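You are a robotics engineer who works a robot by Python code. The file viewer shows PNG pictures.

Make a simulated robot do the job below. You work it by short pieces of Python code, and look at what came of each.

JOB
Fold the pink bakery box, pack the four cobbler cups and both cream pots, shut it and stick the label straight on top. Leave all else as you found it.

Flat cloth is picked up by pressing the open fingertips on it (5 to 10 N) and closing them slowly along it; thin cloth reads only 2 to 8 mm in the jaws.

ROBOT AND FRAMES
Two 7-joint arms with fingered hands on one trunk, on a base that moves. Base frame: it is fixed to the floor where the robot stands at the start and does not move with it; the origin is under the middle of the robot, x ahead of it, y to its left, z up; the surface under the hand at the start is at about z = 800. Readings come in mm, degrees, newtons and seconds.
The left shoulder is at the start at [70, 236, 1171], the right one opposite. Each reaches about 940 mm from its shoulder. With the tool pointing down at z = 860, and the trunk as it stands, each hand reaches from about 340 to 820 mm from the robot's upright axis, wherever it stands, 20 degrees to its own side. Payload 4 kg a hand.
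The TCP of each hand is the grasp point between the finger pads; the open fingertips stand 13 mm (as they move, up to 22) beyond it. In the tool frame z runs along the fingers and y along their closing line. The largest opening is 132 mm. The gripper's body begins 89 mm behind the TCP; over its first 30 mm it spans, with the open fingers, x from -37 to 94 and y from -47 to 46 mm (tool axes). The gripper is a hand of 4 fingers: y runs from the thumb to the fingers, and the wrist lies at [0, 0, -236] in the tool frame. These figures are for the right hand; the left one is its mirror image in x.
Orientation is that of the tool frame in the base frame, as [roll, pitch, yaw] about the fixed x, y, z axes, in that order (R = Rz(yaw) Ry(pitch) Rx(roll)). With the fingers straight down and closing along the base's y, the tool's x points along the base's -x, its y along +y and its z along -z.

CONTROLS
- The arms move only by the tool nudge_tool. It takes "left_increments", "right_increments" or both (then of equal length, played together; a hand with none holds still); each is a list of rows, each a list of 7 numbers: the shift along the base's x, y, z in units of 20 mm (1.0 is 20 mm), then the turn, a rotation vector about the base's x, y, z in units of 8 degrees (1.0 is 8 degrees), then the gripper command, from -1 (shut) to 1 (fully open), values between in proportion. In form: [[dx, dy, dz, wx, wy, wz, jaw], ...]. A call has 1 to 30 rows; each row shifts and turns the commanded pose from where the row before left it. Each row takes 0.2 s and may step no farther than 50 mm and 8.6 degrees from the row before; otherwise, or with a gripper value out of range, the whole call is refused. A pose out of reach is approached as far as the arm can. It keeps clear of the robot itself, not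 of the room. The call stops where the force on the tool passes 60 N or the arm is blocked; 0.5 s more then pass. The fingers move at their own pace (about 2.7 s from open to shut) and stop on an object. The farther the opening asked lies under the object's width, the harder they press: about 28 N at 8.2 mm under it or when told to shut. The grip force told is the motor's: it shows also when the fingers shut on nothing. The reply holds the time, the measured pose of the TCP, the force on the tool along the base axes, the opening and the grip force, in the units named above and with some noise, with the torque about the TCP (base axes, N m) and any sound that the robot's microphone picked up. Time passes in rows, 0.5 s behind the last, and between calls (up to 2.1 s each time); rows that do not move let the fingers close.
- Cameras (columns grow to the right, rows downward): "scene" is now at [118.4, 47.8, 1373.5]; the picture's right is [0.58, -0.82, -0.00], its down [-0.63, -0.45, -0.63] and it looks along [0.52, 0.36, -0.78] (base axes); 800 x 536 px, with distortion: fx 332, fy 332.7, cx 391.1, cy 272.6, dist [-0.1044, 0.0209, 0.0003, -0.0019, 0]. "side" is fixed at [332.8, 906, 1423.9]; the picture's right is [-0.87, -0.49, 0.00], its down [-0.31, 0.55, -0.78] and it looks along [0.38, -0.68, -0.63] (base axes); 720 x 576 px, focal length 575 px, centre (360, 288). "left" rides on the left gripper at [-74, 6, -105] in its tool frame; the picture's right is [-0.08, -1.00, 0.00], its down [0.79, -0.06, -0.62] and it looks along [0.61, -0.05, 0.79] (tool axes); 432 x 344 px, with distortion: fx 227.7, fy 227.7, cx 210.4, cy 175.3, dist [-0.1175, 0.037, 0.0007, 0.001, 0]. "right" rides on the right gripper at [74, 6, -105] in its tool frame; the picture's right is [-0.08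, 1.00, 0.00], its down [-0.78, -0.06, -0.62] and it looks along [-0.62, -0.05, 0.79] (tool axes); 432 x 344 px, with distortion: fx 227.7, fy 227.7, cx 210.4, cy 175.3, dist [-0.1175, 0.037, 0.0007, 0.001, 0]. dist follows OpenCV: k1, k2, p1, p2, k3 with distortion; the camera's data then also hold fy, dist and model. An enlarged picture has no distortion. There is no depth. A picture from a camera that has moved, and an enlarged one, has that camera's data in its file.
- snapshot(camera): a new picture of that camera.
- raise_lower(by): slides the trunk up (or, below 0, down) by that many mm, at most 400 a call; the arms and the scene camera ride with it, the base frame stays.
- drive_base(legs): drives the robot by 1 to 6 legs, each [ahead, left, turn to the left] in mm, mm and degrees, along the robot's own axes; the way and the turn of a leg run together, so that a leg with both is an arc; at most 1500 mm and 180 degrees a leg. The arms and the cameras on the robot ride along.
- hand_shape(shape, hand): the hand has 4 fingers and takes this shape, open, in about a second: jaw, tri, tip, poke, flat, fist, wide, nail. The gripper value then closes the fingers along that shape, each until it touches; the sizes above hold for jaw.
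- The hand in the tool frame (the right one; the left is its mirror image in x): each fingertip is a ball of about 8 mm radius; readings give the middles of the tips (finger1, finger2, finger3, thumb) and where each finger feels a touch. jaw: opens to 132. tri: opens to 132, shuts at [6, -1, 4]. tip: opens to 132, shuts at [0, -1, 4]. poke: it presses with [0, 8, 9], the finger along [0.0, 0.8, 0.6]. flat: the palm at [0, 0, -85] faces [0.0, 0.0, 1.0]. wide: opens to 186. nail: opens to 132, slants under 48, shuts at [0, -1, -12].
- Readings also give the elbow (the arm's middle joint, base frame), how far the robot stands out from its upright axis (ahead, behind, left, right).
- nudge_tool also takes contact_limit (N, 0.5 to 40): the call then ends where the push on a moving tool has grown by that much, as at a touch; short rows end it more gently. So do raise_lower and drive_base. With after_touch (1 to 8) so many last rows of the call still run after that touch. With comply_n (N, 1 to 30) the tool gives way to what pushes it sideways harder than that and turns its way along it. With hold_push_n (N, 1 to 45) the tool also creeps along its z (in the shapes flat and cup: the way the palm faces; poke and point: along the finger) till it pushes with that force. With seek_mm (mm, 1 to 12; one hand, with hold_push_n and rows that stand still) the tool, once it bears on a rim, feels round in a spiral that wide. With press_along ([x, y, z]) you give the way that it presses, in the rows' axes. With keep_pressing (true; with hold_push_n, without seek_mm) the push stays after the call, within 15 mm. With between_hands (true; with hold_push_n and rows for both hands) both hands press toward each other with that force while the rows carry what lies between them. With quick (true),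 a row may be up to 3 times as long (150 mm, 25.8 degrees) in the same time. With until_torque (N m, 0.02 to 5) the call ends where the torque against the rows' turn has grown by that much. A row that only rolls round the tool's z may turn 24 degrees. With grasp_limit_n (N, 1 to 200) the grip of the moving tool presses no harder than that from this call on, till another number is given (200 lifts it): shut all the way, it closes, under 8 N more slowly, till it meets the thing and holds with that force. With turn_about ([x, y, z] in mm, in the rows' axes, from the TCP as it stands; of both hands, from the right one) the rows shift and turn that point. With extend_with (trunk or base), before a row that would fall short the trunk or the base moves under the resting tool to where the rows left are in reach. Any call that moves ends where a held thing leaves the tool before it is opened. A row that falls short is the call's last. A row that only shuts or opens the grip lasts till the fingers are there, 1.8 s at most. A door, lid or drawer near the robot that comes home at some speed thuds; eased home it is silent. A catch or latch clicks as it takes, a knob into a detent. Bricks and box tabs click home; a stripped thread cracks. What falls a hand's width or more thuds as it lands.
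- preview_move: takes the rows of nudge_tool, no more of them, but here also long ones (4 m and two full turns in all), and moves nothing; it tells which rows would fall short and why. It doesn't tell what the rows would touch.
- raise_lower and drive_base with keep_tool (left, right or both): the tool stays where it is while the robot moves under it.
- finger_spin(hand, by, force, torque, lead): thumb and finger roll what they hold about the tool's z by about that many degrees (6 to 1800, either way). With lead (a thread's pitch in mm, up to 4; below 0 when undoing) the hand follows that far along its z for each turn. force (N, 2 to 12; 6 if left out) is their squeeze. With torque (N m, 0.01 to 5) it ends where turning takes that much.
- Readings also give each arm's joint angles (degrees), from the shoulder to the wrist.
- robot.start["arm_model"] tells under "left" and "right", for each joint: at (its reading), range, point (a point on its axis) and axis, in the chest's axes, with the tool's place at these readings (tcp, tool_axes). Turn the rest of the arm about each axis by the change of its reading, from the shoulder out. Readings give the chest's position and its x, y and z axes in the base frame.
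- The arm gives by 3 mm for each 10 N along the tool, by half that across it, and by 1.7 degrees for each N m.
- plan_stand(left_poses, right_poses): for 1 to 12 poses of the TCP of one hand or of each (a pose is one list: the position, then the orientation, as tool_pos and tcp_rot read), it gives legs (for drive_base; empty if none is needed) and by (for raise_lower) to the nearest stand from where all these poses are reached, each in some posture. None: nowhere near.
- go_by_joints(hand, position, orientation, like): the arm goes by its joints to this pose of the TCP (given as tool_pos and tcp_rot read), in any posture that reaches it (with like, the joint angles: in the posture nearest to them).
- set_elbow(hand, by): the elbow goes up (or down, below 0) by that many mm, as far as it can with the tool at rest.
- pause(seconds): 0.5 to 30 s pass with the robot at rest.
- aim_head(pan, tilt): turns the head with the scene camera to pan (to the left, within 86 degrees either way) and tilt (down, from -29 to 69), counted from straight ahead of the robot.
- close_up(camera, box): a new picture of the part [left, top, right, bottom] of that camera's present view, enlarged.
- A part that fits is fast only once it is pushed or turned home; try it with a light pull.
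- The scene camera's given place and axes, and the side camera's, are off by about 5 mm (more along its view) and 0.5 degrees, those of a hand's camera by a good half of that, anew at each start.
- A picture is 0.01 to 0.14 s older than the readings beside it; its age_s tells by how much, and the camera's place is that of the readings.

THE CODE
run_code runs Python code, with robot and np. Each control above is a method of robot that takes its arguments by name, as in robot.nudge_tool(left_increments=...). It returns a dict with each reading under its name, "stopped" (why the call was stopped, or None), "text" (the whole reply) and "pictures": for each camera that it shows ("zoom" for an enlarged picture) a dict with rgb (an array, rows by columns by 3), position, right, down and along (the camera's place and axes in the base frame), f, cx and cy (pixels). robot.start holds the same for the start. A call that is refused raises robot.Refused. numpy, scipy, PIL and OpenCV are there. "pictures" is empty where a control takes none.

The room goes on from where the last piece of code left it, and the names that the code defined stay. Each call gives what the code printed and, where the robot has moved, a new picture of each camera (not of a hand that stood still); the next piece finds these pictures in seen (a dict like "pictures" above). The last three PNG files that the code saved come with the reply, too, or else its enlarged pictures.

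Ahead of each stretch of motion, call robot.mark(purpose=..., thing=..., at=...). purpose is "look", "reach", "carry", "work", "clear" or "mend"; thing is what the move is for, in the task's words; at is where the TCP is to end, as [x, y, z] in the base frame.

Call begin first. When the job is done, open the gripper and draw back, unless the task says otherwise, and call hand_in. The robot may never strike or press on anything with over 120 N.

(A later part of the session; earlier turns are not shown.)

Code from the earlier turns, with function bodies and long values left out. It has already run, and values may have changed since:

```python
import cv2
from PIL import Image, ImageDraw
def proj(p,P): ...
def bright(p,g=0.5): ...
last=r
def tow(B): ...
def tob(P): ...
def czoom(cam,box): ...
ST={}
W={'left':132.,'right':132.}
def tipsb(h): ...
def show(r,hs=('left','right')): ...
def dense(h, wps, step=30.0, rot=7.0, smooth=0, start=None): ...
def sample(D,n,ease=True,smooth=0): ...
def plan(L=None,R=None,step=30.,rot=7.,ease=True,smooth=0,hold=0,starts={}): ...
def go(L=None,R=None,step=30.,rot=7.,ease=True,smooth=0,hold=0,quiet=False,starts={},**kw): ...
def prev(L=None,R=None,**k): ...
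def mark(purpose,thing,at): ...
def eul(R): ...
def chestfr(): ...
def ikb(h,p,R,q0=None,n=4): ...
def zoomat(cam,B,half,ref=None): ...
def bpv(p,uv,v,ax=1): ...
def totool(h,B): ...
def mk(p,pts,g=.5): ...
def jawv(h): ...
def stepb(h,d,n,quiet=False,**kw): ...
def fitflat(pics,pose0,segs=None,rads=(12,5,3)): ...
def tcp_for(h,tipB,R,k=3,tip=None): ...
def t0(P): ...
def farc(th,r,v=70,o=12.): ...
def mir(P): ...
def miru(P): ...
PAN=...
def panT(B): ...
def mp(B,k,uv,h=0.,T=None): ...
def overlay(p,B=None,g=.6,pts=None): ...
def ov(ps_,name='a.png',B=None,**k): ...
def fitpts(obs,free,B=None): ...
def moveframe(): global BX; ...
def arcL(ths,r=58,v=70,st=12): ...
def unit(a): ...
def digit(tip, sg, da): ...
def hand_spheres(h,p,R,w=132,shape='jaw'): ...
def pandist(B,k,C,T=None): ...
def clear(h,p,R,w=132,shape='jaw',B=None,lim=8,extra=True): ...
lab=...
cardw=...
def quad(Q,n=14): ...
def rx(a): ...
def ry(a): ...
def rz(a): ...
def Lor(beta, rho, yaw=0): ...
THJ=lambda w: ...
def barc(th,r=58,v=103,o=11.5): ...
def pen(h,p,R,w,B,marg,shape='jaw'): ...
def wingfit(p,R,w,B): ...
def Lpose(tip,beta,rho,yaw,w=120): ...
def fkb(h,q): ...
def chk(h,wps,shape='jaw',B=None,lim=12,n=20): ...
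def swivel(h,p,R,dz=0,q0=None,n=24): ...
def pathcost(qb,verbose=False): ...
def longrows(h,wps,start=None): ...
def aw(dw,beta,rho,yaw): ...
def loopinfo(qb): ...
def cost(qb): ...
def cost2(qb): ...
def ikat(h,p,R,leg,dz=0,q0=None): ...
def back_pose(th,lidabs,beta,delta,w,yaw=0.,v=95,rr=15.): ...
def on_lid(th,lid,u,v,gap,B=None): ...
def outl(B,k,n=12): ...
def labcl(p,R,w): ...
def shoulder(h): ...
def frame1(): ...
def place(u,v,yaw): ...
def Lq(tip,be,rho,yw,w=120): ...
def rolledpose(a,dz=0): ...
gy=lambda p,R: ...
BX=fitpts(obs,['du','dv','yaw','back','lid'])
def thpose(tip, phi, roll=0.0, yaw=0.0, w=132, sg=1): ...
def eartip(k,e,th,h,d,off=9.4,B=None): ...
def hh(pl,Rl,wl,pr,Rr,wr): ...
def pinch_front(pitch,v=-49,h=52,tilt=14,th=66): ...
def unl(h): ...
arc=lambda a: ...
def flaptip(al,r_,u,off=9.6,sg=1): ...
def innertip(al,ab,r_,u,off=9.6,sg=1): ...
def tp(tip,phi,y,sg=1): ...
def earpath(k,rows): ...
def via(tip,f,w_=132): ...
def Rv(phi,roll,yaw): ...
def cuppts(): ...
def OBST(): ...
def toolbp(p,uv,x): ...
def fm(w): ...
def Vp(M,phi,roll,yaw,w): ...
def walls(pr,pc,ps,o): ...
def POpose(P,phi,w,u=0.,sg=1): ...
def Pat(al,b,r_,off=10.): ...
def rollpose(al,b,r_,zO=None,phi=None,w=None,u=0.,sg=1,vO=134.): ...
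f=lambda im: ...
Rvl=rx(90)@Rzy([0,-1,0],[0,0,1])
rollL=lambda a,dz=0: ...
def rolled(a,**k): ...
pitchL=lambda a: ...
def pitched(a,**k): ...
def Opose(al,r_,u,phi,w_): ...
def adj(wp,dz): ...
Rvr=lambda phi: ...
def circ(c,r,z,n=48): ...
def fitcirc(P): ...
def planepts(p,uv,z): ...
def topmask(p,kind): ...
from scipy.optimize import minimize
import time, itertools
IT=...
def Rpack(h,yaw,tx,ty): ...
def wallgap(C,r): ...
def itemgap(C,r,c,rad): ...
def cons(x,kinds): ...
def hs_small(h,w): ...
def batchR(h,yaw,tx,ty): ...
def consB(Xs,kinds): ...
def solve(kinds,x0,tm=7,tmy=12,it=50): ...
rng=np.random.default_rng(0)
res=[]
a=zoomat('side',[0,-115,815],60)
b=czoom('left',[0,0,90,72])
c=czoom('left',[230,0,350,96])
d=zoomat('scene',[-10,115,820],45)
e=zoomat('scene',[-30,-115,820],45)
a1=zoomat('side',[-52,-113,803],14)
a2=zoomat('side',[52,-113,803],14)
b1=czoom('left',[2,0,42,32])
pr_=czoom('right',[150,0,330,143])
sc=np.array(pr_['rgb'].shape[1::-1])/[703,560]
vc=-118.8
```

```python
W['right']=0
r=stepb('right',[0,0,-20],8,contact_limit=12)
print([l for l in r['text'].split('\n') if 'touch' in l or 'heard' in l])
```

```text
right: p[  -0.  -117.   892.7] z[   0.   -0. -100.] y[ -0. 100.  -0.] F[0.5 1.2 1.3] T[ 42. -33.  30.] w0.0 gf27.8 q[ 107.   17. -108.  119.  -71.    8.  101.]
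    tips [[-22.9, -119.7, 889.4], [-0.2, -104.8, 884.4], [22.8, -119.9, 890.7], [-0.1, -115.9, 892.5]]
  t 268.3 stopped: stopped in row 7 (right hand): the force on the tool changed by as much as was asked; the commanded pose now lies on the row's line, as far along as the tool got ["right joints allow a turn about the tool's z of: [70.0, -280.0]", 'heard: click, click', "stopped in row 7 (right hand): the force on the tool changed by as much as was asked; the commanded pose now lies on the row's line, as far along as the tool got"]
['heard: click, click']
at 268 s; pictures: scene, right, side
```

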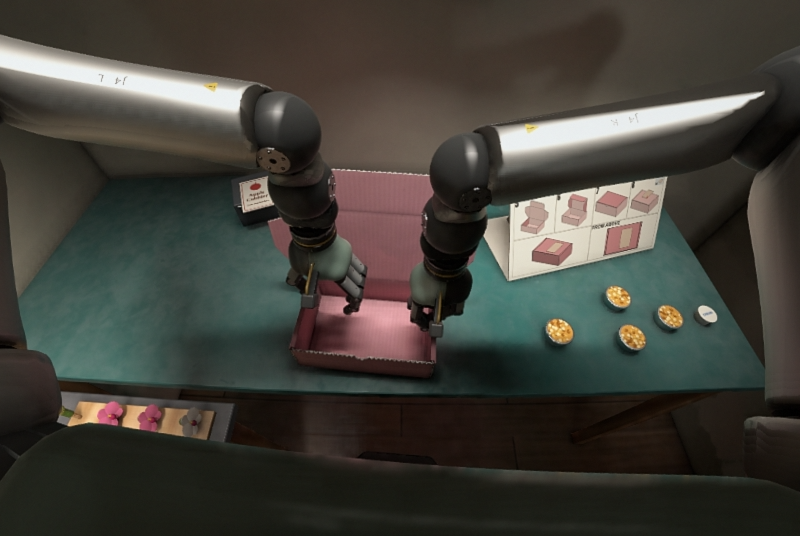

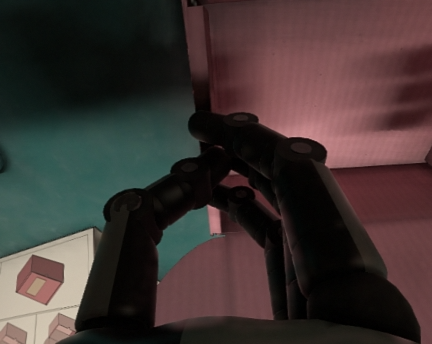

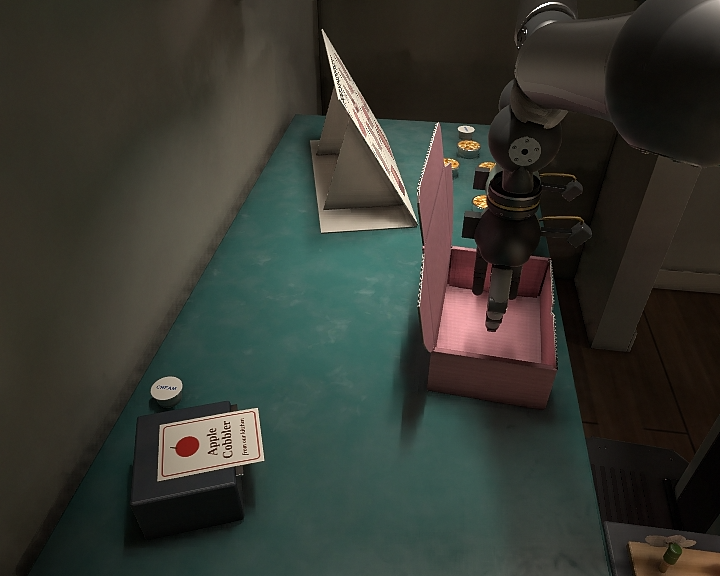

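```python
print(tob(last['chest position']), tob(lab), tob(cardw))
for ty in (0,12,18):
  for ahead,dz in ((0,0),(0,-80),(40,-60),(80,0),(80,-60)):
    for yaw in (0,):
        R=ry(-ty)@rz(yaw)@Rvl
        print(ty,ahead,dz,ikat('left',np.array([425,218,817]),R,[ahead,0,0],dz), (R[:,2]*100).round(0))
for k in ('cream1','cup4','cup2'):
    for yaw in (0,-45):
        print(k,yaw,ikat('right',np.r_[IT[k],817],rz(yaw)@Rvr(90),[0,0,0],0),ikat('right',np.r_[IT[k],817],rz(yaw)@Rvr(90),[50,0,0],-40))
for p in ([-40,40,820],[-40,40,930],[-40,-40,930],[40,40,930]):
    print(p,ikat('right',np.array(p),Rvr(90),[0,0,0],0),ikat('right',np.array(p),Rvr(90),[60,0,0],-40))
```

```text
[-404.6  -81.8 1203.5] [[373.4 311.5 874.9]
 [348.3 372.6 868.1]
 [238.5 328.8 873. ]
 [272.4 259.9 872.3]] [[ 155.7 -293.4  800. ]
 [ 295.6 -691.   800. ]
 [ 433.2 -635.2 1062.8]
 [ 293.3 -240.2 1062.7]]
0 0 0 (np.float64(64.0), [86.0, 5.0, -147.0, 16.0, -42.0, 45.0, 41.0]) [   0.   -0. -100.]
0 0 -80 (np.float64(60.3), [94.0, 5.0, -147.0, 18.0, -49.0, 49.0, 37.0]) [   0.   -0. -100.]
0 40 -60 (np.float64(38.5), [93.0, 5.0, -147.0, 20.0, -53.0, 50.0, 34.0]) [   0.   -0. -100.]
0 80 0 (np.float64(19.1), [88.0, 5.0, -147.0, 20.0, -53.0, 49.0, 34.0]) [   0.   -0. -100.]
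0 80 -60 (np.float64(17.2), [94.0, 6.0, -147.0, 22.0, -60.0, 51.0, 31.0]) [   0.   -0. -100.]
12 0 0 (np.float64(30.8), [85.0, 5.0, -147.0, 14.0, -37.0, 42.0, 43.0]) [ 21.  -0. -98.]
12 0 -80 (np.float64(26.0), [93.0, 5.0, -147.0, 17.0, -45.0, 46.0, 39.0]) [ 21.  -0. -98.]
12 40 -60 (np.float64(3.7), [92.0, 5.0, -147.0, 18.0, -50.0, 47.0, 36.0]) [ 21.  -0. -98.]
12 80 0 (np.float64(0.0), [88.0, 16.0, -115.0, 31.0, -63.0, 17.0, 22.0]) [ 21.  -0. -98.]
12 80 -60 (np.float64(0.0), [95.0, 18.0, -117.0, 38.0, -66.0, 19.0, 24.0]) [ 21.  -0. -98.]
18 0 0 (np.float64(14.6), [84.0, 5.0, -147.0, 13.0, -35.0, 40.0, 44.0]) [ 31.  -0. -95.]
18 0 -80 (np.float64(9.0), [92.0, 5.0, -147.0, 16.0, -43.0, 45.0, 40.0]) [ 31.  -0. -95.]
18 40 -60 (np.float64(0.0), [93.0, 14.0, -118.0, 28.0, -60.0, 20.0, 23.0]) [ 31.  -0. -95.]
18 80 0 (np.float64(0.0), [86.0, 26.0, -102.0, 48.0, -61.0, -0.0, 23.0]) [ 31.  -0. -95.]
18 80 -60 (np.float64(0.0), [94.0, 27.0, -107.0, 53.0, -64.0, 4.0, 27.0]) [ 31.  -0. -95.]
cream1 0 (np.float64(0.0), [94.0, 65.0, -116.0, 54.0, -73.0, 14.0, -9.0]) (np.float64(0.0), [104.0, 77.0, -116.0, 69.0, -80.0, 7.0, -7.0])
cream1 -45 (np.float64(0.0), [94.0, 65.0, -116.0, 54.0, -73.0, 14.0, 36.0]) (np.float64(0.0), [104.0, 77.0, -116.0, 69.0, -80.0, 7.0, 38.0])
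cup4 0 (np.float64(0.0), [97.0, 71.0, -113.0, 80.0, -74.0, 5.0, 9.0]) (np.float64(0.0), [103.0, 81.0, -111.0, 92.0, -82.0, 2.0, 11.0])
cup4 -45 (np.float64(0.0), [97.0, 71.0, -113.0, 80.0, -74.0, 5.0, 54.0]) (np.float64(0.0), [103.0, 81.0, -111.0, 92.0, -82.0, 2.0, 56.0])
cup2 0 (np.float64(0.0), [99.0, 61.0, -117.0, 86.0, -71.0, 6.0, 27.0]) (np.float64(0.0), [109.0, 69.0, -121.0, 100.0, -76.0, 4.0, 30.0])
cup2 -45 (np.float64(0.0), [99.0, 61.0, -117.0, 86.0, -71.0, 5.0, 72.0]) (np.float64(0.0), [109.0, 69.0, -121.0, 100.0, -76.0, 4.0, 75.0])
[-40, 40, 820] (np.float64(0.0), [100.0, -11.0, -113.0, 98.0, -64.0, 7.0, 110.0]) (np.float64(0.0), [108.0, -13.0, -109.0, 109.0, -63.0, 9.0, 123.0])
[-40, 40, 930] (np.float64(0.0), [118.0, -9.0, -108.0, 104.0, -61.0, 21.0, 115.0]) (np.float64(0.0), [125.0, -9.0, -102.0, 113.0, -60.0, 25.0, 126.0])
[-40, -40, 930] (np.float64(0.0), [119.0, 3.0, -110.0, 117.0, -60.0, 18.0, 115.0]) (np.float64(0.0), [126.0, 3.0, -103.0, 127.0, -59.0, 22.0, 126.0])
[40, 40, 930] (np.float64(0.0), [116.0, -10.0, -113.0, 90.0, -62.0, 26.0, 101.0]) (np.float64(0.0), [123.0, -8.0, -108.0, 101.0, -61.0, 28.0, 112.0])
at 268 s; pictures: none, as the robot has not moved
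```

```python
res2=[]; t_=time.time()
while time.time()-t_<55:
    K=[('c','right')]*4+[('p','right'),('p','left')]
    base=np.array([[38,-41],[-38,41],[30,30],[-38,-45],[0,-82],[5,82]],float)
    base[:4]=base[:4][rng.permutation(4)]
    if rng.random()<.4: K=[K[i] for i in (0,1,2,4,3,5)]; base=base[[0,1,2,4,3,5]]
    yaw=np.where([k[0]=='p' for k in K],rng.choice([-80,80],6),0)+rng.normal(0,20,6)
    x0=np.c_[base+rng.normal(0,10,(6,2)),yaw,np.zeros((6,2))]
    m,x=solve(K,np.r_[x0.ravel(),-10],it=70); res2.append((m,K,x))
res2.sort(key=lambda a:-a[0]); print(len(res2))
for m,K,x in res2[:10]: print(round(m,1),[k[0]+k[1][0] for k in K],x[:-1].reshape(-1,5).round(0).astype(int).tolist())
```

```text
54
5.7 ['cr', 'cr', 'cr', 'pr', 'cr', 'pl'] [[38, -46, 24, 5, -3], [24, 14, -31, -7, -12], [-38, 44, 0, -4, 0], [-2, -82, 74, 0, 0], [-38, -39, 1, 2, 1], [9, 82, 82, -7, 0]]
4.6 ['cr', 'cr', 'cr', 'cr', 'pr', 'pl'] [[19, -41, -21, 3, -5], [40, 16, 26, 1, -6], [-40, -16, -7, 0, 0], [-20, 41, 26, -6, 2], [-13, -83, 85, -7, 10], [12, 83, 84, -7, 10]]
4.5 ['cr', 'cr', 'cr', 'pr', 'cr', 'pl'] [[-40, -16, 1, 0, 2], [28, -43, -6, 5, -2], [40, 16, 33, 7, -12], [-7, -83, 84, -3, 7], [-20, 41, 26, -6, 2], [12, 83, 84, -7, 10]]
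4.2 ['cr', 'cr', 'cr', 'cr', 'pr', 'pl'] [[-18, -39, -9, 0, 0], [40, -15, 2, 0, -6], [-40, 17, -23, 1, 2], [16, 40, -21, 0, 6], [10, -83, -85, -5, -10], [-13, 83, -84, -7, -9]]
3.6 ['cr', 'cr', 'cr', 'pr', 'cr', 'pl'] [[-40, -20, -20, 0, 0], [-27, 39, 30, -7, 12], [40, -47, -4, 7, -7], [4, -84, 82, 1, 0], [27, 15, -29, -7, -12], [5, 80, 87, 0, 0]]
3.5 ['cr', 'cr', 'cr', 'cr', 'pr', 'pl'] [[-41, -21, -20, -1, 0], [41, -46, 3, 7, -6], [-27, 39, 30, -7, 11], [27, 15, -29, -7, -12], [5, -84, 84, 1, 1], [1, 84, 83, 0, 1]]
3.4 ['cr', 'cr', 'cr', 'cr', 'pr', 'pl'] [[-39, -41, 0, 2, 1], [41, -25, -4, 0, -6], [-41, 42, -3, -1, 0], [17, 30, -25, 0, 1], [-11, -84, -78, 5, 5], [14, 83, 87, -7, 12]]
3.4 ['cr', 'cr', 'cr', 'pr', 'cr', 'pl'] [[-41, 42, -8, -2, 1], [41, -25, 11, 1, -6], [-41, -41, -19, 0, 0], [-11, -84, -78, 5, 5], [17, 30, -23, 0, 0], [14, 83, 87, -7, 12]]
3.4 ['cr', 'cr', 'cr', 'cr', 'pr', 'pl'] [[41, -25, 2, 0, -6], [-41, 42, -2, 0, 0], [17, 30, -21, 0, 0], [-37, -39, 4, -1, 1], [-11, -84, -78, 4, 5], [14, 83, 87, -7, 12]]
3.2 ['cr', 'cr', 'cr', 'cr', 'pr', 'pl'] [[-41, -47, 4, 7, 10], [15, -29, 13, 0, 0], [-41, 30, -21, 0, 0], [41, 24, 19, -1, -7], [13, -84, -85, -7, -6], [-16, 75, 57, 5, 6]]
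at 268 s; pictures: none, as the robot has not moved
```

```python
K=[('c','right'),('c','right'),('c','right'),('p','right'),('c','right'),('p','left')]
A_=np.array([[38,-46,24,5,-3],[24,14,-31,-7,-12],[-38,44,0,-4,0],[-2,-82,74,0,0],[-38,-39,1,2,1],[9,82,-98,0,0]],float)
B_=np.array([[38,-41,18,3,-5],[-37,41,-3,-1,0],[21,18,-28,-5,-7],[3,-82,75,-1,-1],[-38,-45,-8,5,-5],[10,82,-96,0,0]],float)
cands=[]
for X0 in (A_,B_):
  for tm,tmy in ((7,12),(5,8),(3,6),(0.01,6)):
    best=max((solve(K,np.r_[(X0+rng.normal(0,s,X0.shape)).ravel(),0],tm,tmy,it=80) for s in (0,1.5,3)),key=lambda a:a[0])
    cands.append(best); print(tm,tmy,round(best[0],1),best[1][:-1].reshape(-1,5).round(0).astype(int).tolist())
```

```text
7 12 1.7 [[38, -46, 24, 3, -2], [28, 18, -29, -6, -10], [-42, 32, -1, -2, 1], [2, -85, 74, 0, 0], [-30, -45, -1, 4, 5], [13, 85, -78, 5, 6]]
5 8 1.7 [[38, -46, 24, 2, -2], [27, 21, -25, -4, -7], [-42, 31, -1, -2, 0], [5, -85, 74, 0, 0], [-29, -45, 0, 4, 6], [12, 86, -78, 5, 5]]
3 6 1.9 [[39, -43, 24, 2, -3], [26, 25, -21, -2, -5], [-42, 30, -1, -1, 0], [12, -85, 74, 3, 0], [-24, -44, 5, 3, 6], [12, 85, -76, 3, 2]]
0.01 6 0.9 [[30, -44, 25, 0, 0], [14, 21, -21, 0, 1], [-43, 33, -10, 0, -1], [-2, -83, 78, 0, 1], [-43, -43, -9, 0, -6], [10, 86, -71, 0, -4]]
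7 12 1.5 [[39, -39, 17, 3, -3], [-43, 32, -5, -1, 0], [22, 16, -27, -3, -4], [3, -82, 75, -1, 0], [-43, -45, -10, 4, 3], [13, 86, -78, 5, 5]]
5 8 1.5 [[38, -41, 18, 2, -4], [-43, 32, -3, -1, 0], [21, 18, -28, -4, -5], [3, -82, 75, -1, -1], [-43, -45, -10, 4, 3], [12, 86, -78, 5, 5]]
3 6 2.4 [[42, -47, 24, 3, -4], [-42, 32, -5, 0, 0], [21, 9, -24, -2, -3], [5, -85, 76, 0, 0], [-33, -51, -31, 3, 0], [14, 74, -62, 1, 1]]
0.01 6 1.0 [[28, -40, 21, 0, 0], [-43, 33, -4, 0, 0], [15, 29, -19, 0, 0], [0, -86, 74, 0, 1], [-43, -43, -9, 0, -6], [10, 86, -71, 0, -4]]
at 268 s; pictures: none, as the robot has not moved
```

```python
def solve(kinds,x0,tm=7,tmy=12,it=50):
    b=[]
    for k,h in kinds: b+=[(-60,60),(-100,100),(-125,60) if h=='left' else (-50,125),(-tm,tm),(-tmy,tmy)]
    b+=[(-60,30)]; wt=np.r_[np.tile([0,0,0,1,.5],len(kinds)),0]*5e-4; x0=np.clip(x0,*np.array(b).T)
    def jac(x): Y=consB(np.vstack([x,x+.05*np.eye(len(x))]),kinds); return ((Y[1:]-Y[0])/.05).T
    g=np.zeros(len(x0)); g[-1]=-1
    s=minimize(lambda x:(-x[-1]+wt@x**2)*20,x0,jac=lambda x:(g+2*wt*x)*20,method='SLSQP',bounds=b,constraints={'type':'ineq','fun':lambda x:consB(x[None],kinds)[0],'jac':jac},options=dict(maxiter=it))
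    return s.x[-1]+min(0,consB(s.x[None],kinds).min()),s.x
res3=[]; t_=time.time(); pool=[(K_,x) for m,K_,x in (res[:8]+res2[:8])]
while time.time()-t_<100:
    K_,x=pool[rng.integers(len(pool))]; X=x[:-1].reshape(-1,5).copy(); K_=list(K_)
    if rng.random()<.6: X*=[-1,1,-1,1,-1]
    for i,(k,h) in enumerate(K_):
        if h=='left' and X[i,2]>60: X[i,2]-=180; X[i,3:]*=-1
        if h=='right' and X[i,2]<-50: X[i,2]+=180; X[i,3:]*=-1
    if rng.random()<.5:
        i,j=rng.choice(6,2,replace=False); o=list(range(6)); o.insert(j,o.pop(i)); X=X[o]; K_=[K_[a] for a in o]
    m,x=solve(K_,np.r_[(X+rng.normal(0,1,X.shape)*[4,4,10,0,0]).ravel(),-5],it=70); res3.append((m,K_,x))
    if m>4.2: pool.append((K_,x))
res3.sort(key=lambda a:-a[0]); print(len(res3))
for m,K_,x in res3[:14]: print(round(m,1),[k[0]+k[1][0] for k in K_],x[:-1].reshape(-1,5).round(0).astype(int).tolist())
```

```text
103
4.9 ['pr', 'cr', 'pl', 'cr', 'cr', 'cr'] [[4, -79, 78, 0, 0], [39, 49, 28, -7, -12], [47, -18, -26, 5, 12], [-39, -49, -23, 7, 0], [-3, 0, 29, 0, 0], [-39, 49, -28, -7, 12]]
4.8 ['pr', 'cr', 'pl', 'cr', 'cr', 'cr'] [[3, -81, 84, 0, 0], [39, 48, 1, -7, -6], [47, -19, -25, 7, 12], [-39, -49, -23, 7, 0], [-3, 0, 29, 0, -2], [-39, 49, -28, -7, 12]]
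4.8 ['pr', 'cr', 'pl', 'cr', 'cr', 'cr'] [[5, -79, 85, 1, 0], [39, 48, 1, -7, -6], [47, -19, -25, 7, 12], [-39, -49, -23, 7, 0], [-3, 0, 29, 0, -2], [-39, 49, -28, -7, 12]]
4.8 ['pr', 'cr', 'pl', 'cr', 'cr', 'cr'] [[-3, -82, 74, 0, 0], [-39, 48, -1, -7, 5], [-47, -18, 27, 7, -12], [39, -49, 24, 7, -2], [3, 0, -29, 0, 1], [39, 49, 28, -7, -12]]
4.8 ['pr', 'cr', 'pl', 'cr', 'cr', 'cr'] [[-6, -77, 90, 0, 1], [-39, 48, 0, -7, 4], [-47, -18, 27, 7, -12], [39, -49, 24, 7, -2], [3, 0, -29, 0, 2], [39, 49, 28, -7, -12]]
4.7 ['cr', 'pl', 'cr', 'pr', 'cr', 'cr'] [[39, 40, 3, 0, -6], [7, 83, -72, 2, -2], [-32, -21, -16, 0, 1], [-4, -70, 113, -7, 12], [39, -40, 8, 2, -6], [-22, 39, 35, -7, 10]]
4.7 ['cr', 'cr', 'pl', 'cr', 'pr', 'cr'] [[-28, -23, 15, 0, 4], [39, 41, -2, -1, -6], [7, 83, -80, 4, 1], [-21, 38, 38, -7, 12], [-4, -70, 113, -7, 12], [39, -39, -4, 1, -7]]
4.7 ['pr', 'cr', 'pl', 'cr', 'cr', 'cr'] [[-6, -76, 89, 0, 0], [-39, 49, -28, -7, 12], [-47, -19, 24, 3, -10], [39, -49, 24, 7, -2], [2, -1, -29, 0, 1], [39, 47, 13, -7, -12]]
4.6 ['pr', 'pl', 'cr', 'cr', 'cr', 'cr'] [[2, -83, 82, 0, 0], [47, -25, -21, 2, 8], [-39, -49, -23, 7, 0], [39, 43, 31, 1, -12], [-4, 0, 27, 0, -1], [-39, 49, -28, -7, 12]]
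4.6 ['pr', 'pl', 'cr', 'cr', 'cr', 'cr'] [[4, -83, 74, 0, 0], [47, -25, -21, 2, 8], [-39, -49, -23, 7, 0], [39, 43, 31, 1, -12], [-4, 0, 27, 0, -1], [-39, 49, -28, -7, 12]]
4.6 ['cr', 'cr', 'pl', 'pr', 'cr', 'cr'] [[8, -75, 97, 7, 12], [-39, -38, -6, -1, 0], [47, 32, -14, 1, 9], [-37, 26, -39, 7, 12], [24, -16, 43, -1, -7], [-7, 75, 83, -7, -8]]
4.6 ['cr', 'cr', 'cr', 'pl', 'pr', 'cr'] [[-40, -16, -18, 0, 0], [26, -35, -1, 0, -1], [40, 32, 25, 1, -5], [12, 83, -72, 7, 0], [-14, -81, 89, -7, 10], [-20, 41, 31, -7, 5]]
4.4 ['pr', 'pl', 'cr', 'cr', 'cr', 'cr'] [[1, -83, 79, 0, 0], [47, -31, -22, -6, 12], [-40, -50, -23, 7, -1], [40, 48, 1, -7, -10], [-5, 0, 26, 0, 0], [-40, 49, -28, -7, 12]]
4.4 ['pr', 'pl', 'cr', 'cr', 'cr', 'cr'] [[1, -83, 83, 0, 1], [47, -31, -22, -6, 12], [-40, -50, -24, 7, 0], [39, 44, 0, -2, -10], [-5, 0, 26, 0, 0], [-40, 49, -28, -7, 12]]
at 268 s; pictures: none, as the robot has not moved
```

```python
LAY=np.array([[38,-46,24,5,-3],[24,14,-31,-7,-12],[-38,44,0,-4,0],[-2,-82,74,0,0],[-38,-39,1,2,1],[9,82,82,-7,0]],float)
def solve_any(kinds,x0,tm=7,tmy=12,pen=5e-4):
    b=[(-60,60),(-100,100),(-125,125),(-tm,tm),(-tmy,tmy)]*len(kinds)+[(-60,30)]; wt=np.r_[np.tile([0,0,0,1,.5],len(kinds)),0]*pen
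    def jac(x): Y=consB(np.vstack([x,x+.05*np.eye(len(x))]),kinds); return ((Y[1:]-Y[0])/.05).T
    g=np.zeros(len(x0)); g[-1]=-1
    s=minimize(lambda x:(-x[-1]+wt@x**2)*20,x0,jac=lambda x:(g+2*wt*x)*20,method='SLSQP',bounds=b,constraints={'type':'ineq','fun':lambda x:consB(x[None],kinds)[0],'jac':jac},options=dict(maxiter=100))
    return s.x[-1]+min(0,consB(s.x[None],kinds).min()),s.x
for tm,tmy in ((7,12),(5,9),(4,8),(3,6)):
    out_=[solve_any(K,np.r_[(LAY+rng.normal(0,s,LAY.shape)).ravel(),0],tm,tmy) for s in (0,1,2,3)]
    m,x=max(out_,key=lambda a:a[0]); print(tm,tmy,round(m,1),x[:-1].reshape(-1,5).round(0).astype(int).tolist())
for z in (820,930):
    for ah in (0,-60): print(z,ah,ikat('left',np.array([9,82,z]),Rpack('left',82,-5,8),[ah,0,0],0))
for i in range(5):
    print(i,[ikat('right',np.r_[LAY[i,:2],z],Rpack('right',*LAY[i,2:]),[0,0,0],0) for z in (820,935)])
```

```text
7 12 5.7 [[38, -46, 24, 5, -3], [24, 14, -31, -7, -12], [-38, 44, 0, -4, 0], [-2, -82, 74, 0, 0], [-38, -39, 1, 2, 1], [9, 82, 82, -7, 0]]
5 9 5.5 [[39, -46, 24, 5, -3], [22, 16, -28, -5, -9], [-39, 43, 0, -3, 0], [-1, -82, 74, 0, 0], [-39, -38, 2, 1, 3], [8, 82, 84, -5, 2]]
4 8 5.5 [[39, -45, 24, 4, -3], [22, 16, -27, -4, -8], [-39, 44, 0, -4, 0], [0, -82, 79, 0, -1], [-39, -37, 4, -1, 5], [8, 82, 84, -4, 2]]
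3 6 5.2 [[39, -44, 24, 3, -4], [21, 18, -25, -3, -6], [-37, 44, 0, -3, 1], [-1, -82, 74, 0, 0], [-39, -37, 4, -1, 5], [8, 82, 84, -3, 4]]
820 0 (np.float64(0.9), [90.0, 32.0, -105.0, 122.0, -84.0, -14.0, 172.0])
820 -60 (np.float64(0.0), [103.0, 26.0, -121.0, 112.0, -69.0, -5.0, 165.0])
930 0 (np.float64(8.7), [109.0, 34.0, -104.0, 128.0, -84.0, 5.0, 172.0])
930 -60 (np.float64(0.0), [121.0, 26.0, -122.0, 118.0, -69.0, 10.0, 168.0])
0 [(np.float64(0.0), [103.0, -1.0, -118.0, 100.0, -64.0, 4.0, 77.0]), (np.float64(0.0), [121.0, 0.0, -116.0, 106.0, -62.0, 19.0, 81.0])]
1 [(np.float64(0.0), [100.0, -9.0, -114.0, 100.0, -68.0, -8.0, 141.0]), (np.float64(0.0), [119.0, -7.0, -110.0, 107.0, -65.0, 9.0, 145.0])]
2 [(np.float64(0.0), [98.0, -8.0, -111.0, 100.0, -63.0, 3.0, 109.0]), (np.float64(0.0), [117.0, -6.0, -107.0, 106.0, -60.0, 19.0, 115.0])]
3 [(np.float64(0.0), [103.0, 8.0, -118.0, 111.0, -61.0, 3.0, 28.0]), (np.float64(0.0), [120.0, 10.0, -114.0, 117.0, -60.0, 19.0, 33.0])]
4 [(np.float64(0.0), [103.0, -2.0, -116.0, 109.0, -63.0, 5.0, 109.0]), (np.float64(0.0), [121.0, 1.0, -111.0, 115.0, -61.0, 21.0, 113.0])]
at 268 s; pictures: none, as the robot has not moved
```

```python
LAY=np.array([[39,-45,24,4,-3],[22,16,-27,-4,-8],[-39,44,0,-4,0],[0,-82,79,0,-1],[-39,-37,4,-1,5],[8,82,84,-4,2]],float)
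def gp(c,z,R): return np.r_[c[:2],z]-R@np.array([0,0,4.5])
R1=Rpack('right',10,*LAY[0,3:]); pg=gp(IT['cup1'],816,R1)
Rw=[(np.array([0,-119,915]),Rvr(90),8),(np.array([15,-230,915]),None,45),(pg+[0,10,70],R1,80),(pg+[0,0,45],R1,82)]
Lw=[(np.array([5,150,930]),Rvl,56),(np.array([10,290,935]),Rvl,60),(np.array([60,340,940]),Rvl,60)]
for h,wp in (('right',Rw),('left',Lw)):
    p_,R_,w_=sample(dense(h,wp),14,True,1)
    for i in range(0,15,1):
        c_=clear(h,p_[i],R_[i].as_matrix(),w_[i])
        if c_: print(h,i,c_)
prev(L=Lw,R=Rw,step=36,smooth=1)
mark('reach','first cobbler cup',pg)
r=go(L=Lw,R=Rw,step=36,smooth=1)
```

```text
right 0 ['oR:thd -0o', 'sR:thd -0o', 'iR:f+23d 2o']
right 14 ['cup1:f+0d 28']
every row is in reach
left fingertips at the last pose, as now bent (base frame): [[423.0, 551.0, 935.0], [445.0, 557.0, 934.0], [467.0, 564.0, 935.0], [426.0, 622.0, 936.0]]
right fingertips at the last pose, as now bent (base frame): [[592.0, -119.0, 861.0], [607.0, -96.0, 856.0], [633.0, -99.0, 865.0], [611.0, -105.0, 864.0]]
left: p[ 56.8 338.1 939. ] z[   0.    0. -100.] y[   0. -100.   -0.] F[-0.5 -0.   0.4] T[15. 16. 20.] w59.4 gf0.0 q[ 126.   65. -128.  107.  -82.   12.   37.]
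    tips [[34.2, 299.7, 934.4], [56.8, 301.3, 933.8], [80.6, 301.3, 934.0], [56.3, 377.0, 936.0]]
right: p[  30.4 -378.   865.4] z[   7.   -6. -100.] y[-18.  98.  -7.] F[ 0.6 -0.8 -1. ] T[ -7.  12. -20.] w80.2 gf0.1 q[ 116.   55. -128.  126.  -70.   -3.   57.]
    tips [[-0.2, -335.5, 853.9], [22.7, -330.7, 855.5], [44.5, -327.0, 857.9], [39.9, -427.6, 865.4]]
  t 271.7 stopped: None ["left joints allow a turn about the tool's z of: [210.0, -130.0]", "right joints allow a turn about the tool's z of: [110.0, -230.0]"]
at 272 s; pictures: scene, right, left, side
```

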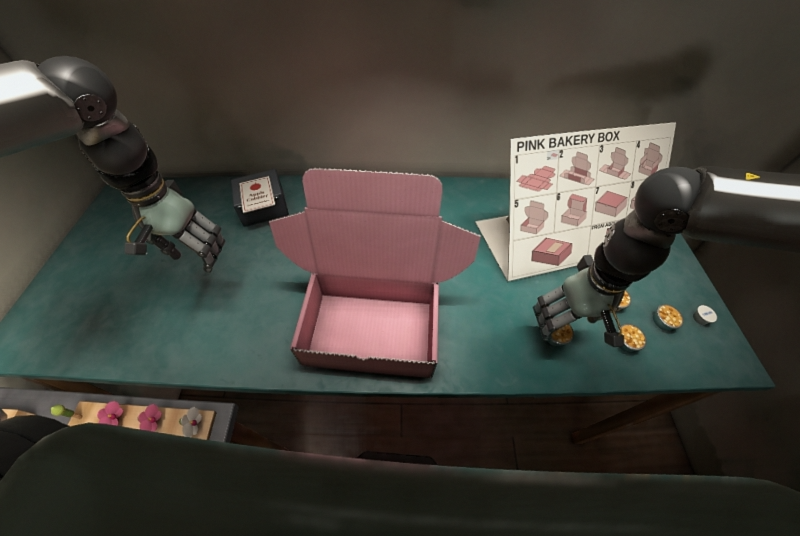

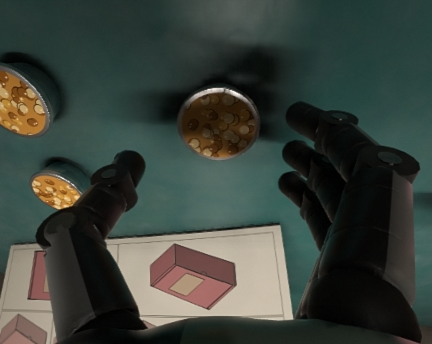

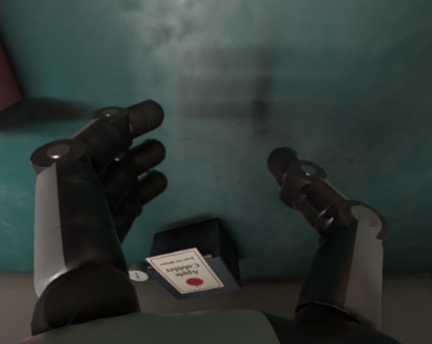

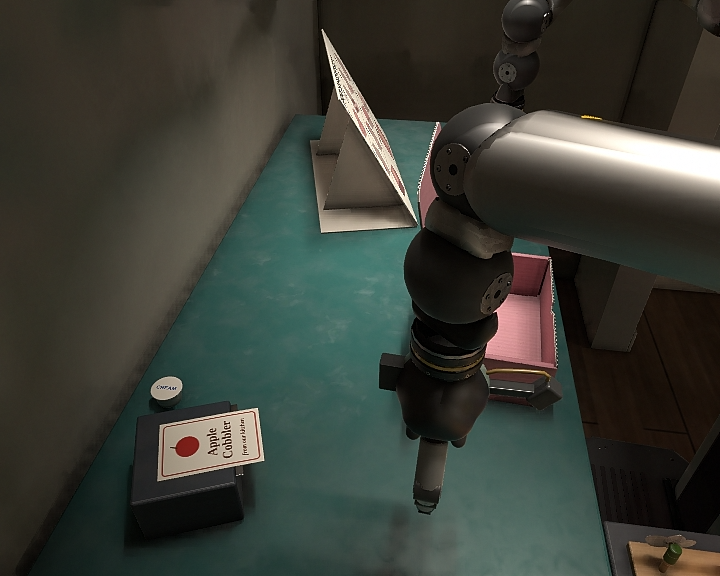

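```python
sb=czoom('scene',[262,160,492,385]); print(sb['rgb'].shape)
sc_=czoom('scene',[280,260,450,385]); print(sc_['rgb'].shape)
hc=czoom('right',[160,75,280,171])
ov([sc_,sb],'a.png')
Image.fromarray(bright(sc_,.6)).save('b.png')
im=np.ascontiguousarray(bright(hc,.5))
for rr in (25.5,28.5):
    for q in proj(hc,tow(circ(IT['cup1'],rr,823.3))): cv2.circle(im,(int(round(q[0])),int(round(q[1]))),1,(0,255,0),-1)
Image.fromarray(cv2.resize(im,None,fx=2,fy=2)).save('c.png')
```

```text
(538, 800, 3)
(538, 800, 3)
at 272 s; pictures: a.png, b.png, c.png
```

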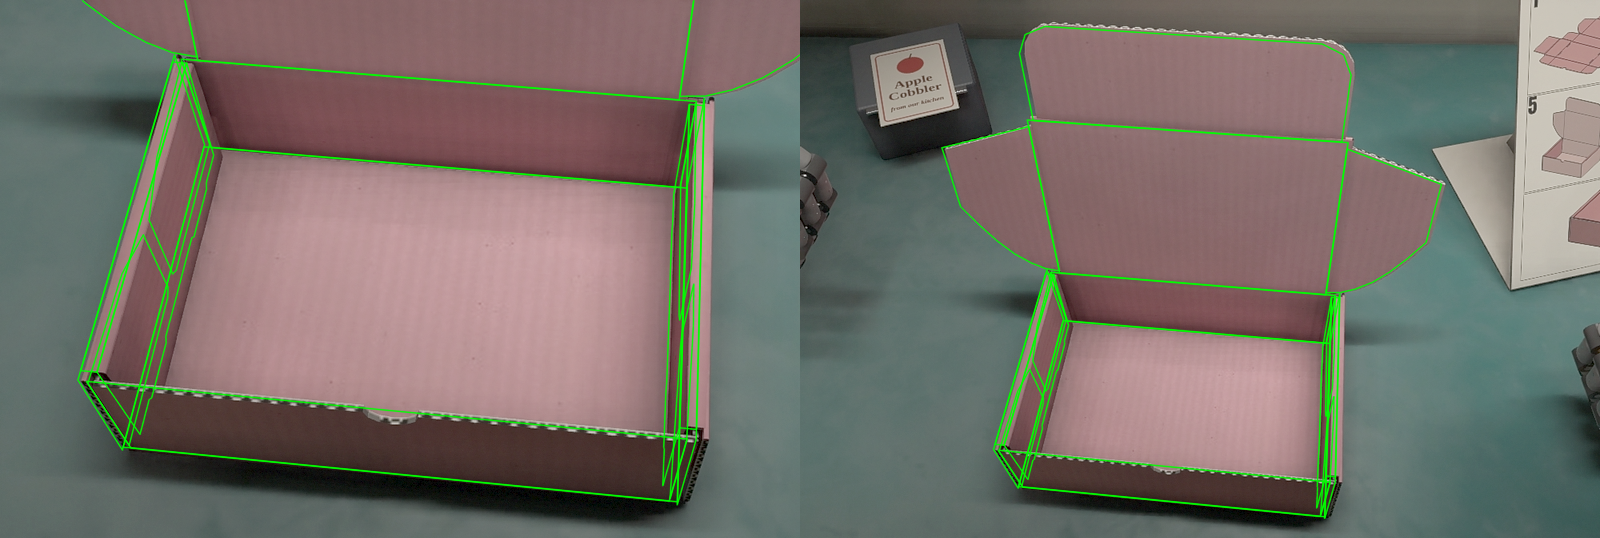

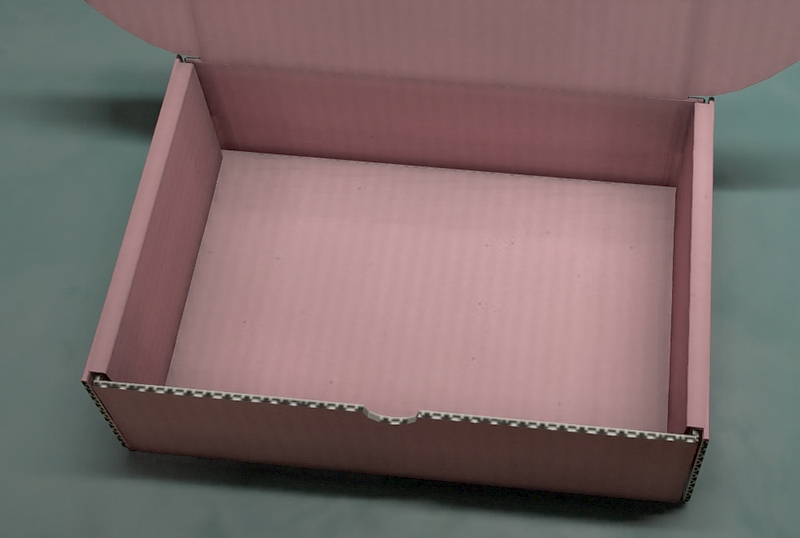

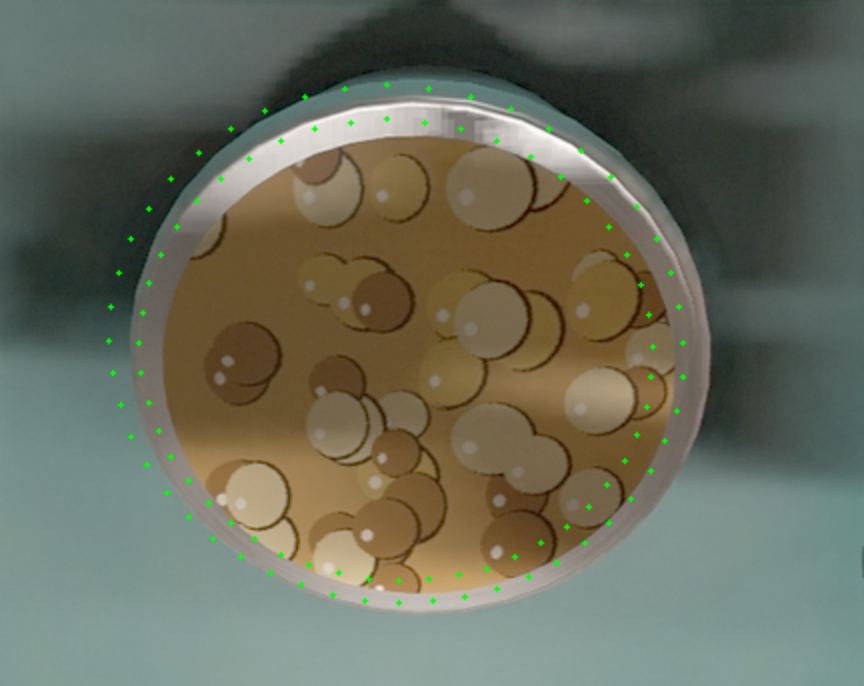

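```python
obs=[(sc_,(96,383),'front',(-157,119.5)),(sc_,(699,438),'front',(-157,-119.5)),(sc_,(392,413),'front',(-157,0)),(sc_,(84,378),'oL',(-80.3,201.3)),(sc_,(706,437),'oR',(-80.3,-201.3)),(sc_,(179,56),'oL',(80.3,201.3)),(sc_,(712,98),'oR',(80.3,-201.3)),(sc_,(222,150),'base',(77.6,114,1.4)),(sc_,(676,186),'base',(77.6,-114,1.4))]
BX.update(front=90.,back=90.)
BX=fitpts(obs,['du','dv','yaw']); BX['dv']+=1.
ITw={k:tow(np.r_[v,823.]) for k,v in IT.items()}
moveframe(); IT={k:tob(v)[:2]+([1,1.5] if k!='cream2' else 0) for k,v in ITw.items()}; print(IT)
pg=gp(IT['cup1'],816,R1); print(pg,clear('right',pg,R1,80,lim=3,extra=False))
r=go(R=[(pg,R1,78)],step=22,quiet=True)
r=go(R=[(None,None,25)],ease=False,grasp_limit_n=8) if False else None
W['right']=25; r=robot.nudge_tool(right_increments=[[0,0,0,0,0,0,jawv('right')]],grasp_limit_n=8); show(r,['right'])
```

```text
{'du': -0.4, 'dv': -3.4, 'yaw': 0.3} res [0.9 1.5 2.1 2.3 0.9 0.6 0.7 1.7 0.9]
{'cup1': array([  27.8, -373.8]), 'cup2': array([ 121.2, -525.3]), 'cup3': array([  25.9, -527.3]), 'cup4': array([  80.4, -632.6]), 'cream1': array([  92.9, -726.1]), 'cream2': array([426.9, 218.5])}
[  27.6 -373.5  820.5] []
right: p[  25.3 -372.9  820.4] z[   6.   -5. -100.] y[-17.  98.  -6.] F[-0.3 -0.7 -0.3] T[ 12.   7. -20.] w46.0 gf8.1 q[ 107.   55. -127.  123.  -67.   -8.   55.]
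    tips [[-1.1, -351.1, 813.3], [19.8, -339.0, 812.6], [43.6, -342.3, 814.6], [31.7, -406.9, 820.0]]
  t 274.6 stopped: None ['left_mean force: [-0.22, 0.2, 0.07]', 'right_mean force: [-0.22, 0.19, 0.06]', 'right_touch: [[17.5, 21.1, 2.2], [0.3, 27.9, 3.9], [-18.1, 22.2, 3.6], [-0.9, -27.0, -1.3]]', "right joints allow a turn about the tool's z of: [120.0, -230.0]"]
at 275 s; pictures: scene, right, side
```

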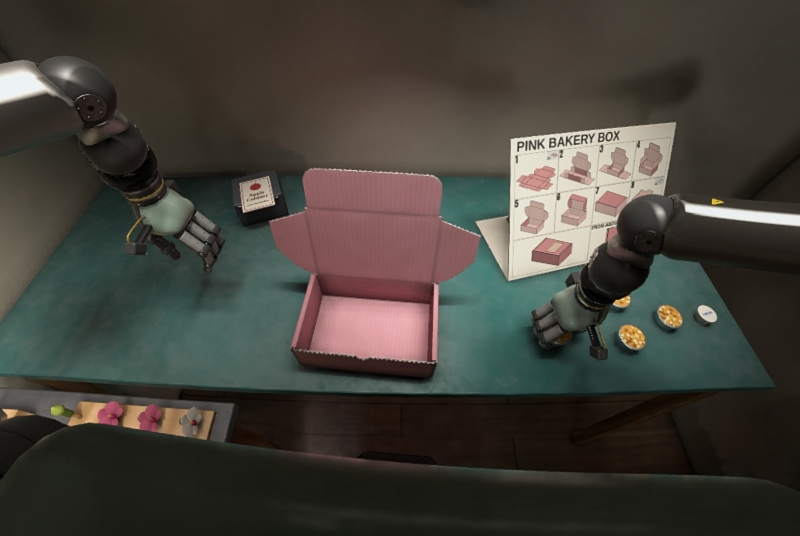

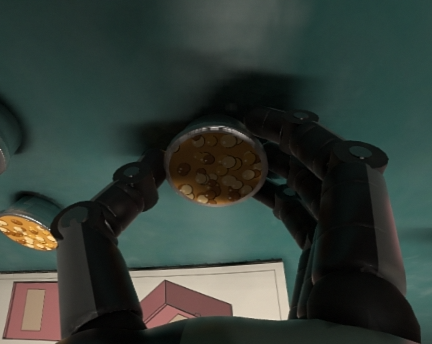

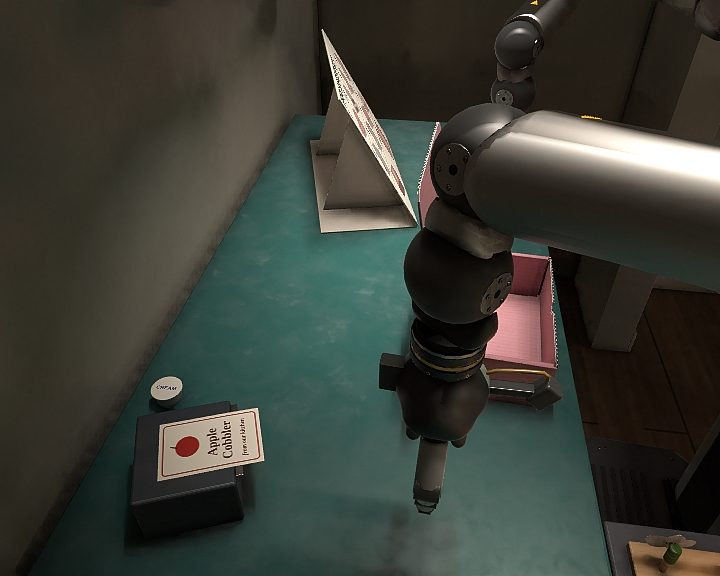

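```python
def chk(h,wp,n=24,smooth=1,lim=5,rad=None,w=None,skip=(),start=None):
    p_,R_,w_=sample(dense(h,wp,start=start),n,True,smooth); out=[]
    for i in range(n+1):
        c_=[c for c in clear(h,p_[i],R_[i].as_matrix(),w if w else w_[i],lim=lim) if not any(c.startswith(s) for s in skip) and (not c.startswith(('cup','cream')) or float(c.split()[-1])<lim)]
        if rad:
            P=circ(p_[i],rad,p_[i][2]-21,16); P=np.vstack([P,P+[0,0,22]]); T=panT(BX)
            for k in PAN:
                if k!='base':
                    d=pandist(BX,k,P,T)[0].min()
                    if d<lim+3: c_.append(f'item-{k} {d:.0f}')
        if c_: out.append((i,p_[i].round(0).tolist(),c_))
    for o in out: print(o)
def carry(i,name,rad,w):
    R=Rpack('right',*LAY[i,2:]); pp=gp(LAY[i],818.7,R); p0=ST['right']['p']
    wp=[(p0+[0,0,40],None,None,20),(np.array([p0[0]*.6+pp[0]*.4-10,p0[1]*.75-50,922]),None,None),(np.array([pp[0]-3,min(pp[1]-25,-110),932]),R,None),(pp+[0,0,108],R,None),(pp+[0,0,75],R,None,25),(pp+[0,0,30],R,None,20)]
    return wp,pp,R
wp,pp,R=carry(0,'cup1',28.5,56); chk('right',wp,rad=28.5,w=56,skip=('cup1',))
mark('carry','first cobbler cup',pp)
r=go(R=wp,step=36,smooth=1); print(pp)
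```

```text
(0, [25.0, -373.0, 820.0], ['table:f+23d 5'])
right: p[ 37.6 -43.2 854.5] z[   8.   -5. -100.] y[-40.  91.  -8.] F[ 0.6 -0.2 -0.7] T[ 16. -15. -30.] w45.6 gf8.5 q[ 106.    1. -115.  104.  -66.    6.   78.]
    tips [[6.4, -30.7, 847.9], [24.3, -11.8, 846.2], [48.1, -9.2, 848.3], [51.9, -74.7, 854.6]]
  t 278.4 stopped: None ['right_touch: [[18.0, 20.7, 3.1], [0.2, 28.0, 3.8], [-19.3, 22.1, 3.2], [-0.9, -27.9, -0.1]]', "right joints allow a turn about the tool's z of: [100.0, -230.0]"]
[ 38.7 -44.8 823.2]
at 278 s; pictures: scene, right, side
```

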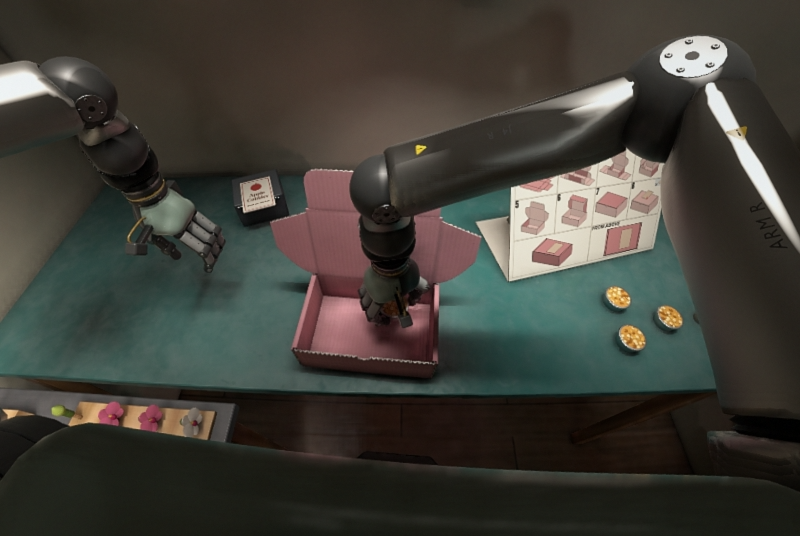

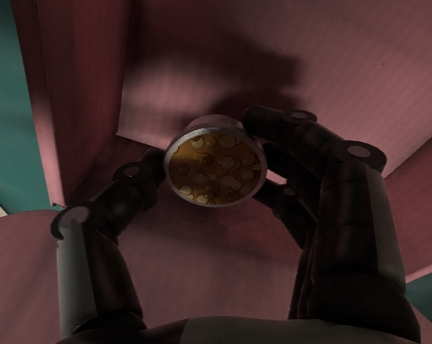

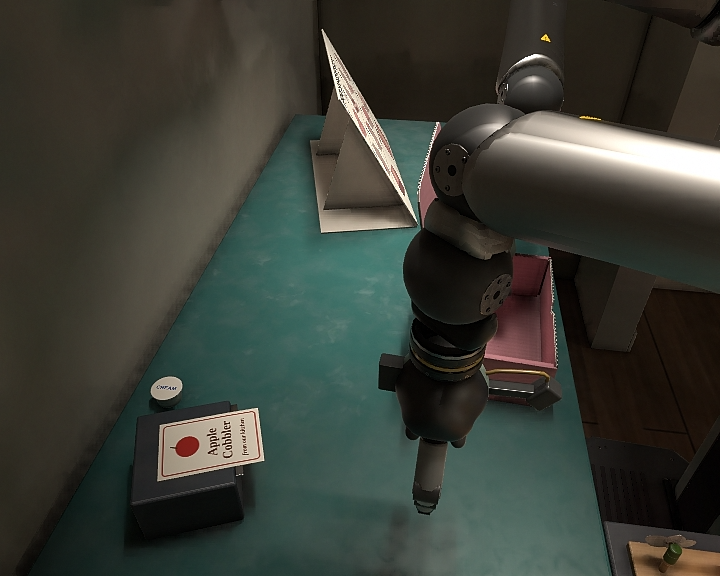

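```python
sc_=czoom('scene',[280,260,450,385]); sd_=czoom('side',[470,240,590,420])
print(last['chest position'],last['robot x, y, heading'])
ov([sc_,sd_],'a.png')
Image.fromarray(bright(sc_,.6)).save('b.png')
```

```text
[112.8, 54.3, 1204.4] [105.8, 51.1, 17.6]
at 278 s; pictures: a.png, b.png
```

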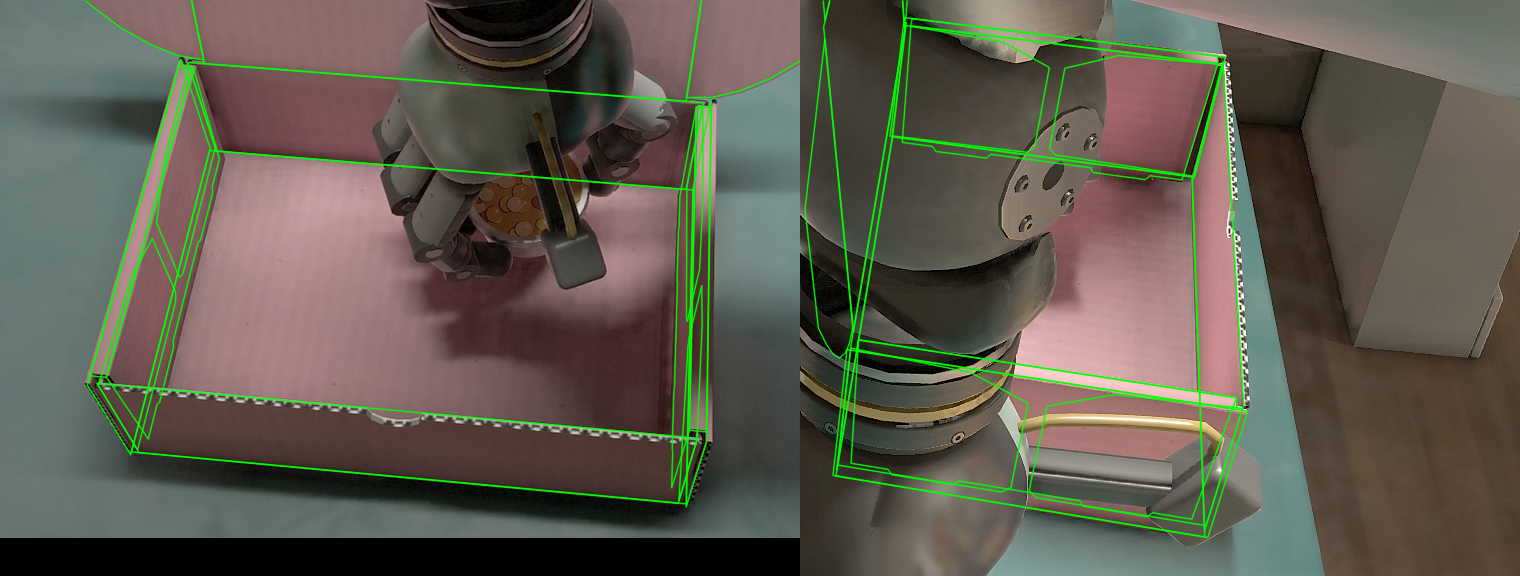

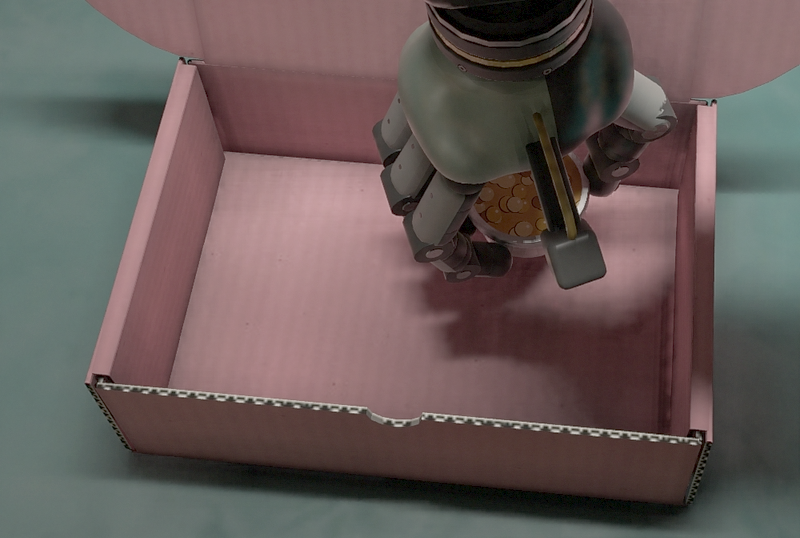

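```python
def setdown(h,pp,R,wrel):
    r=go(**{h[0].upper():[(pp+[0,0,7],R,None,14),(pp,R,None,5)]},quiet=True); s=ST[h]; print('down',s['p'],s['F'],r['stopped'],[l for l in r['text'].split('\n') if 'heard' in l])
    if s['F'][2]<-0.1 and False: pass
    return r
r=setdown('right',pp,R,63); show(r,['right'])
```

```text
down [ 39.6 -45.2 822.2] [-0.7 -0.5  0.7] None []
right: p[ 39.6 -45.2 822.2] z[   8.   -4. -100.] y[-41.  91.  -7.] F[-0.7 -0.5  0.7] T[ 21.  35. -30.] w45.6 gf7.9 q[ 103.    1. -117.  102.  -64.    3.   76.]
    tips [[8.2, -32.8, 815.8], [25.9, -13.8, 814.3], [49.7, -11.0, 816.3], [54.2, -76.5, 822.0]]
  t 279.7 stopped: None ['right_touch: [[18.0, 19.7, 2.6], [0.1, 27.9, 4.5], [-19.6, 22.6, 3.3], [-1.0, -27.1, 0.2]]', "right joints allow a turn about the tool's z of: [100.0, -210.0]"]
at 280 s; pictures: scene, right, side
```

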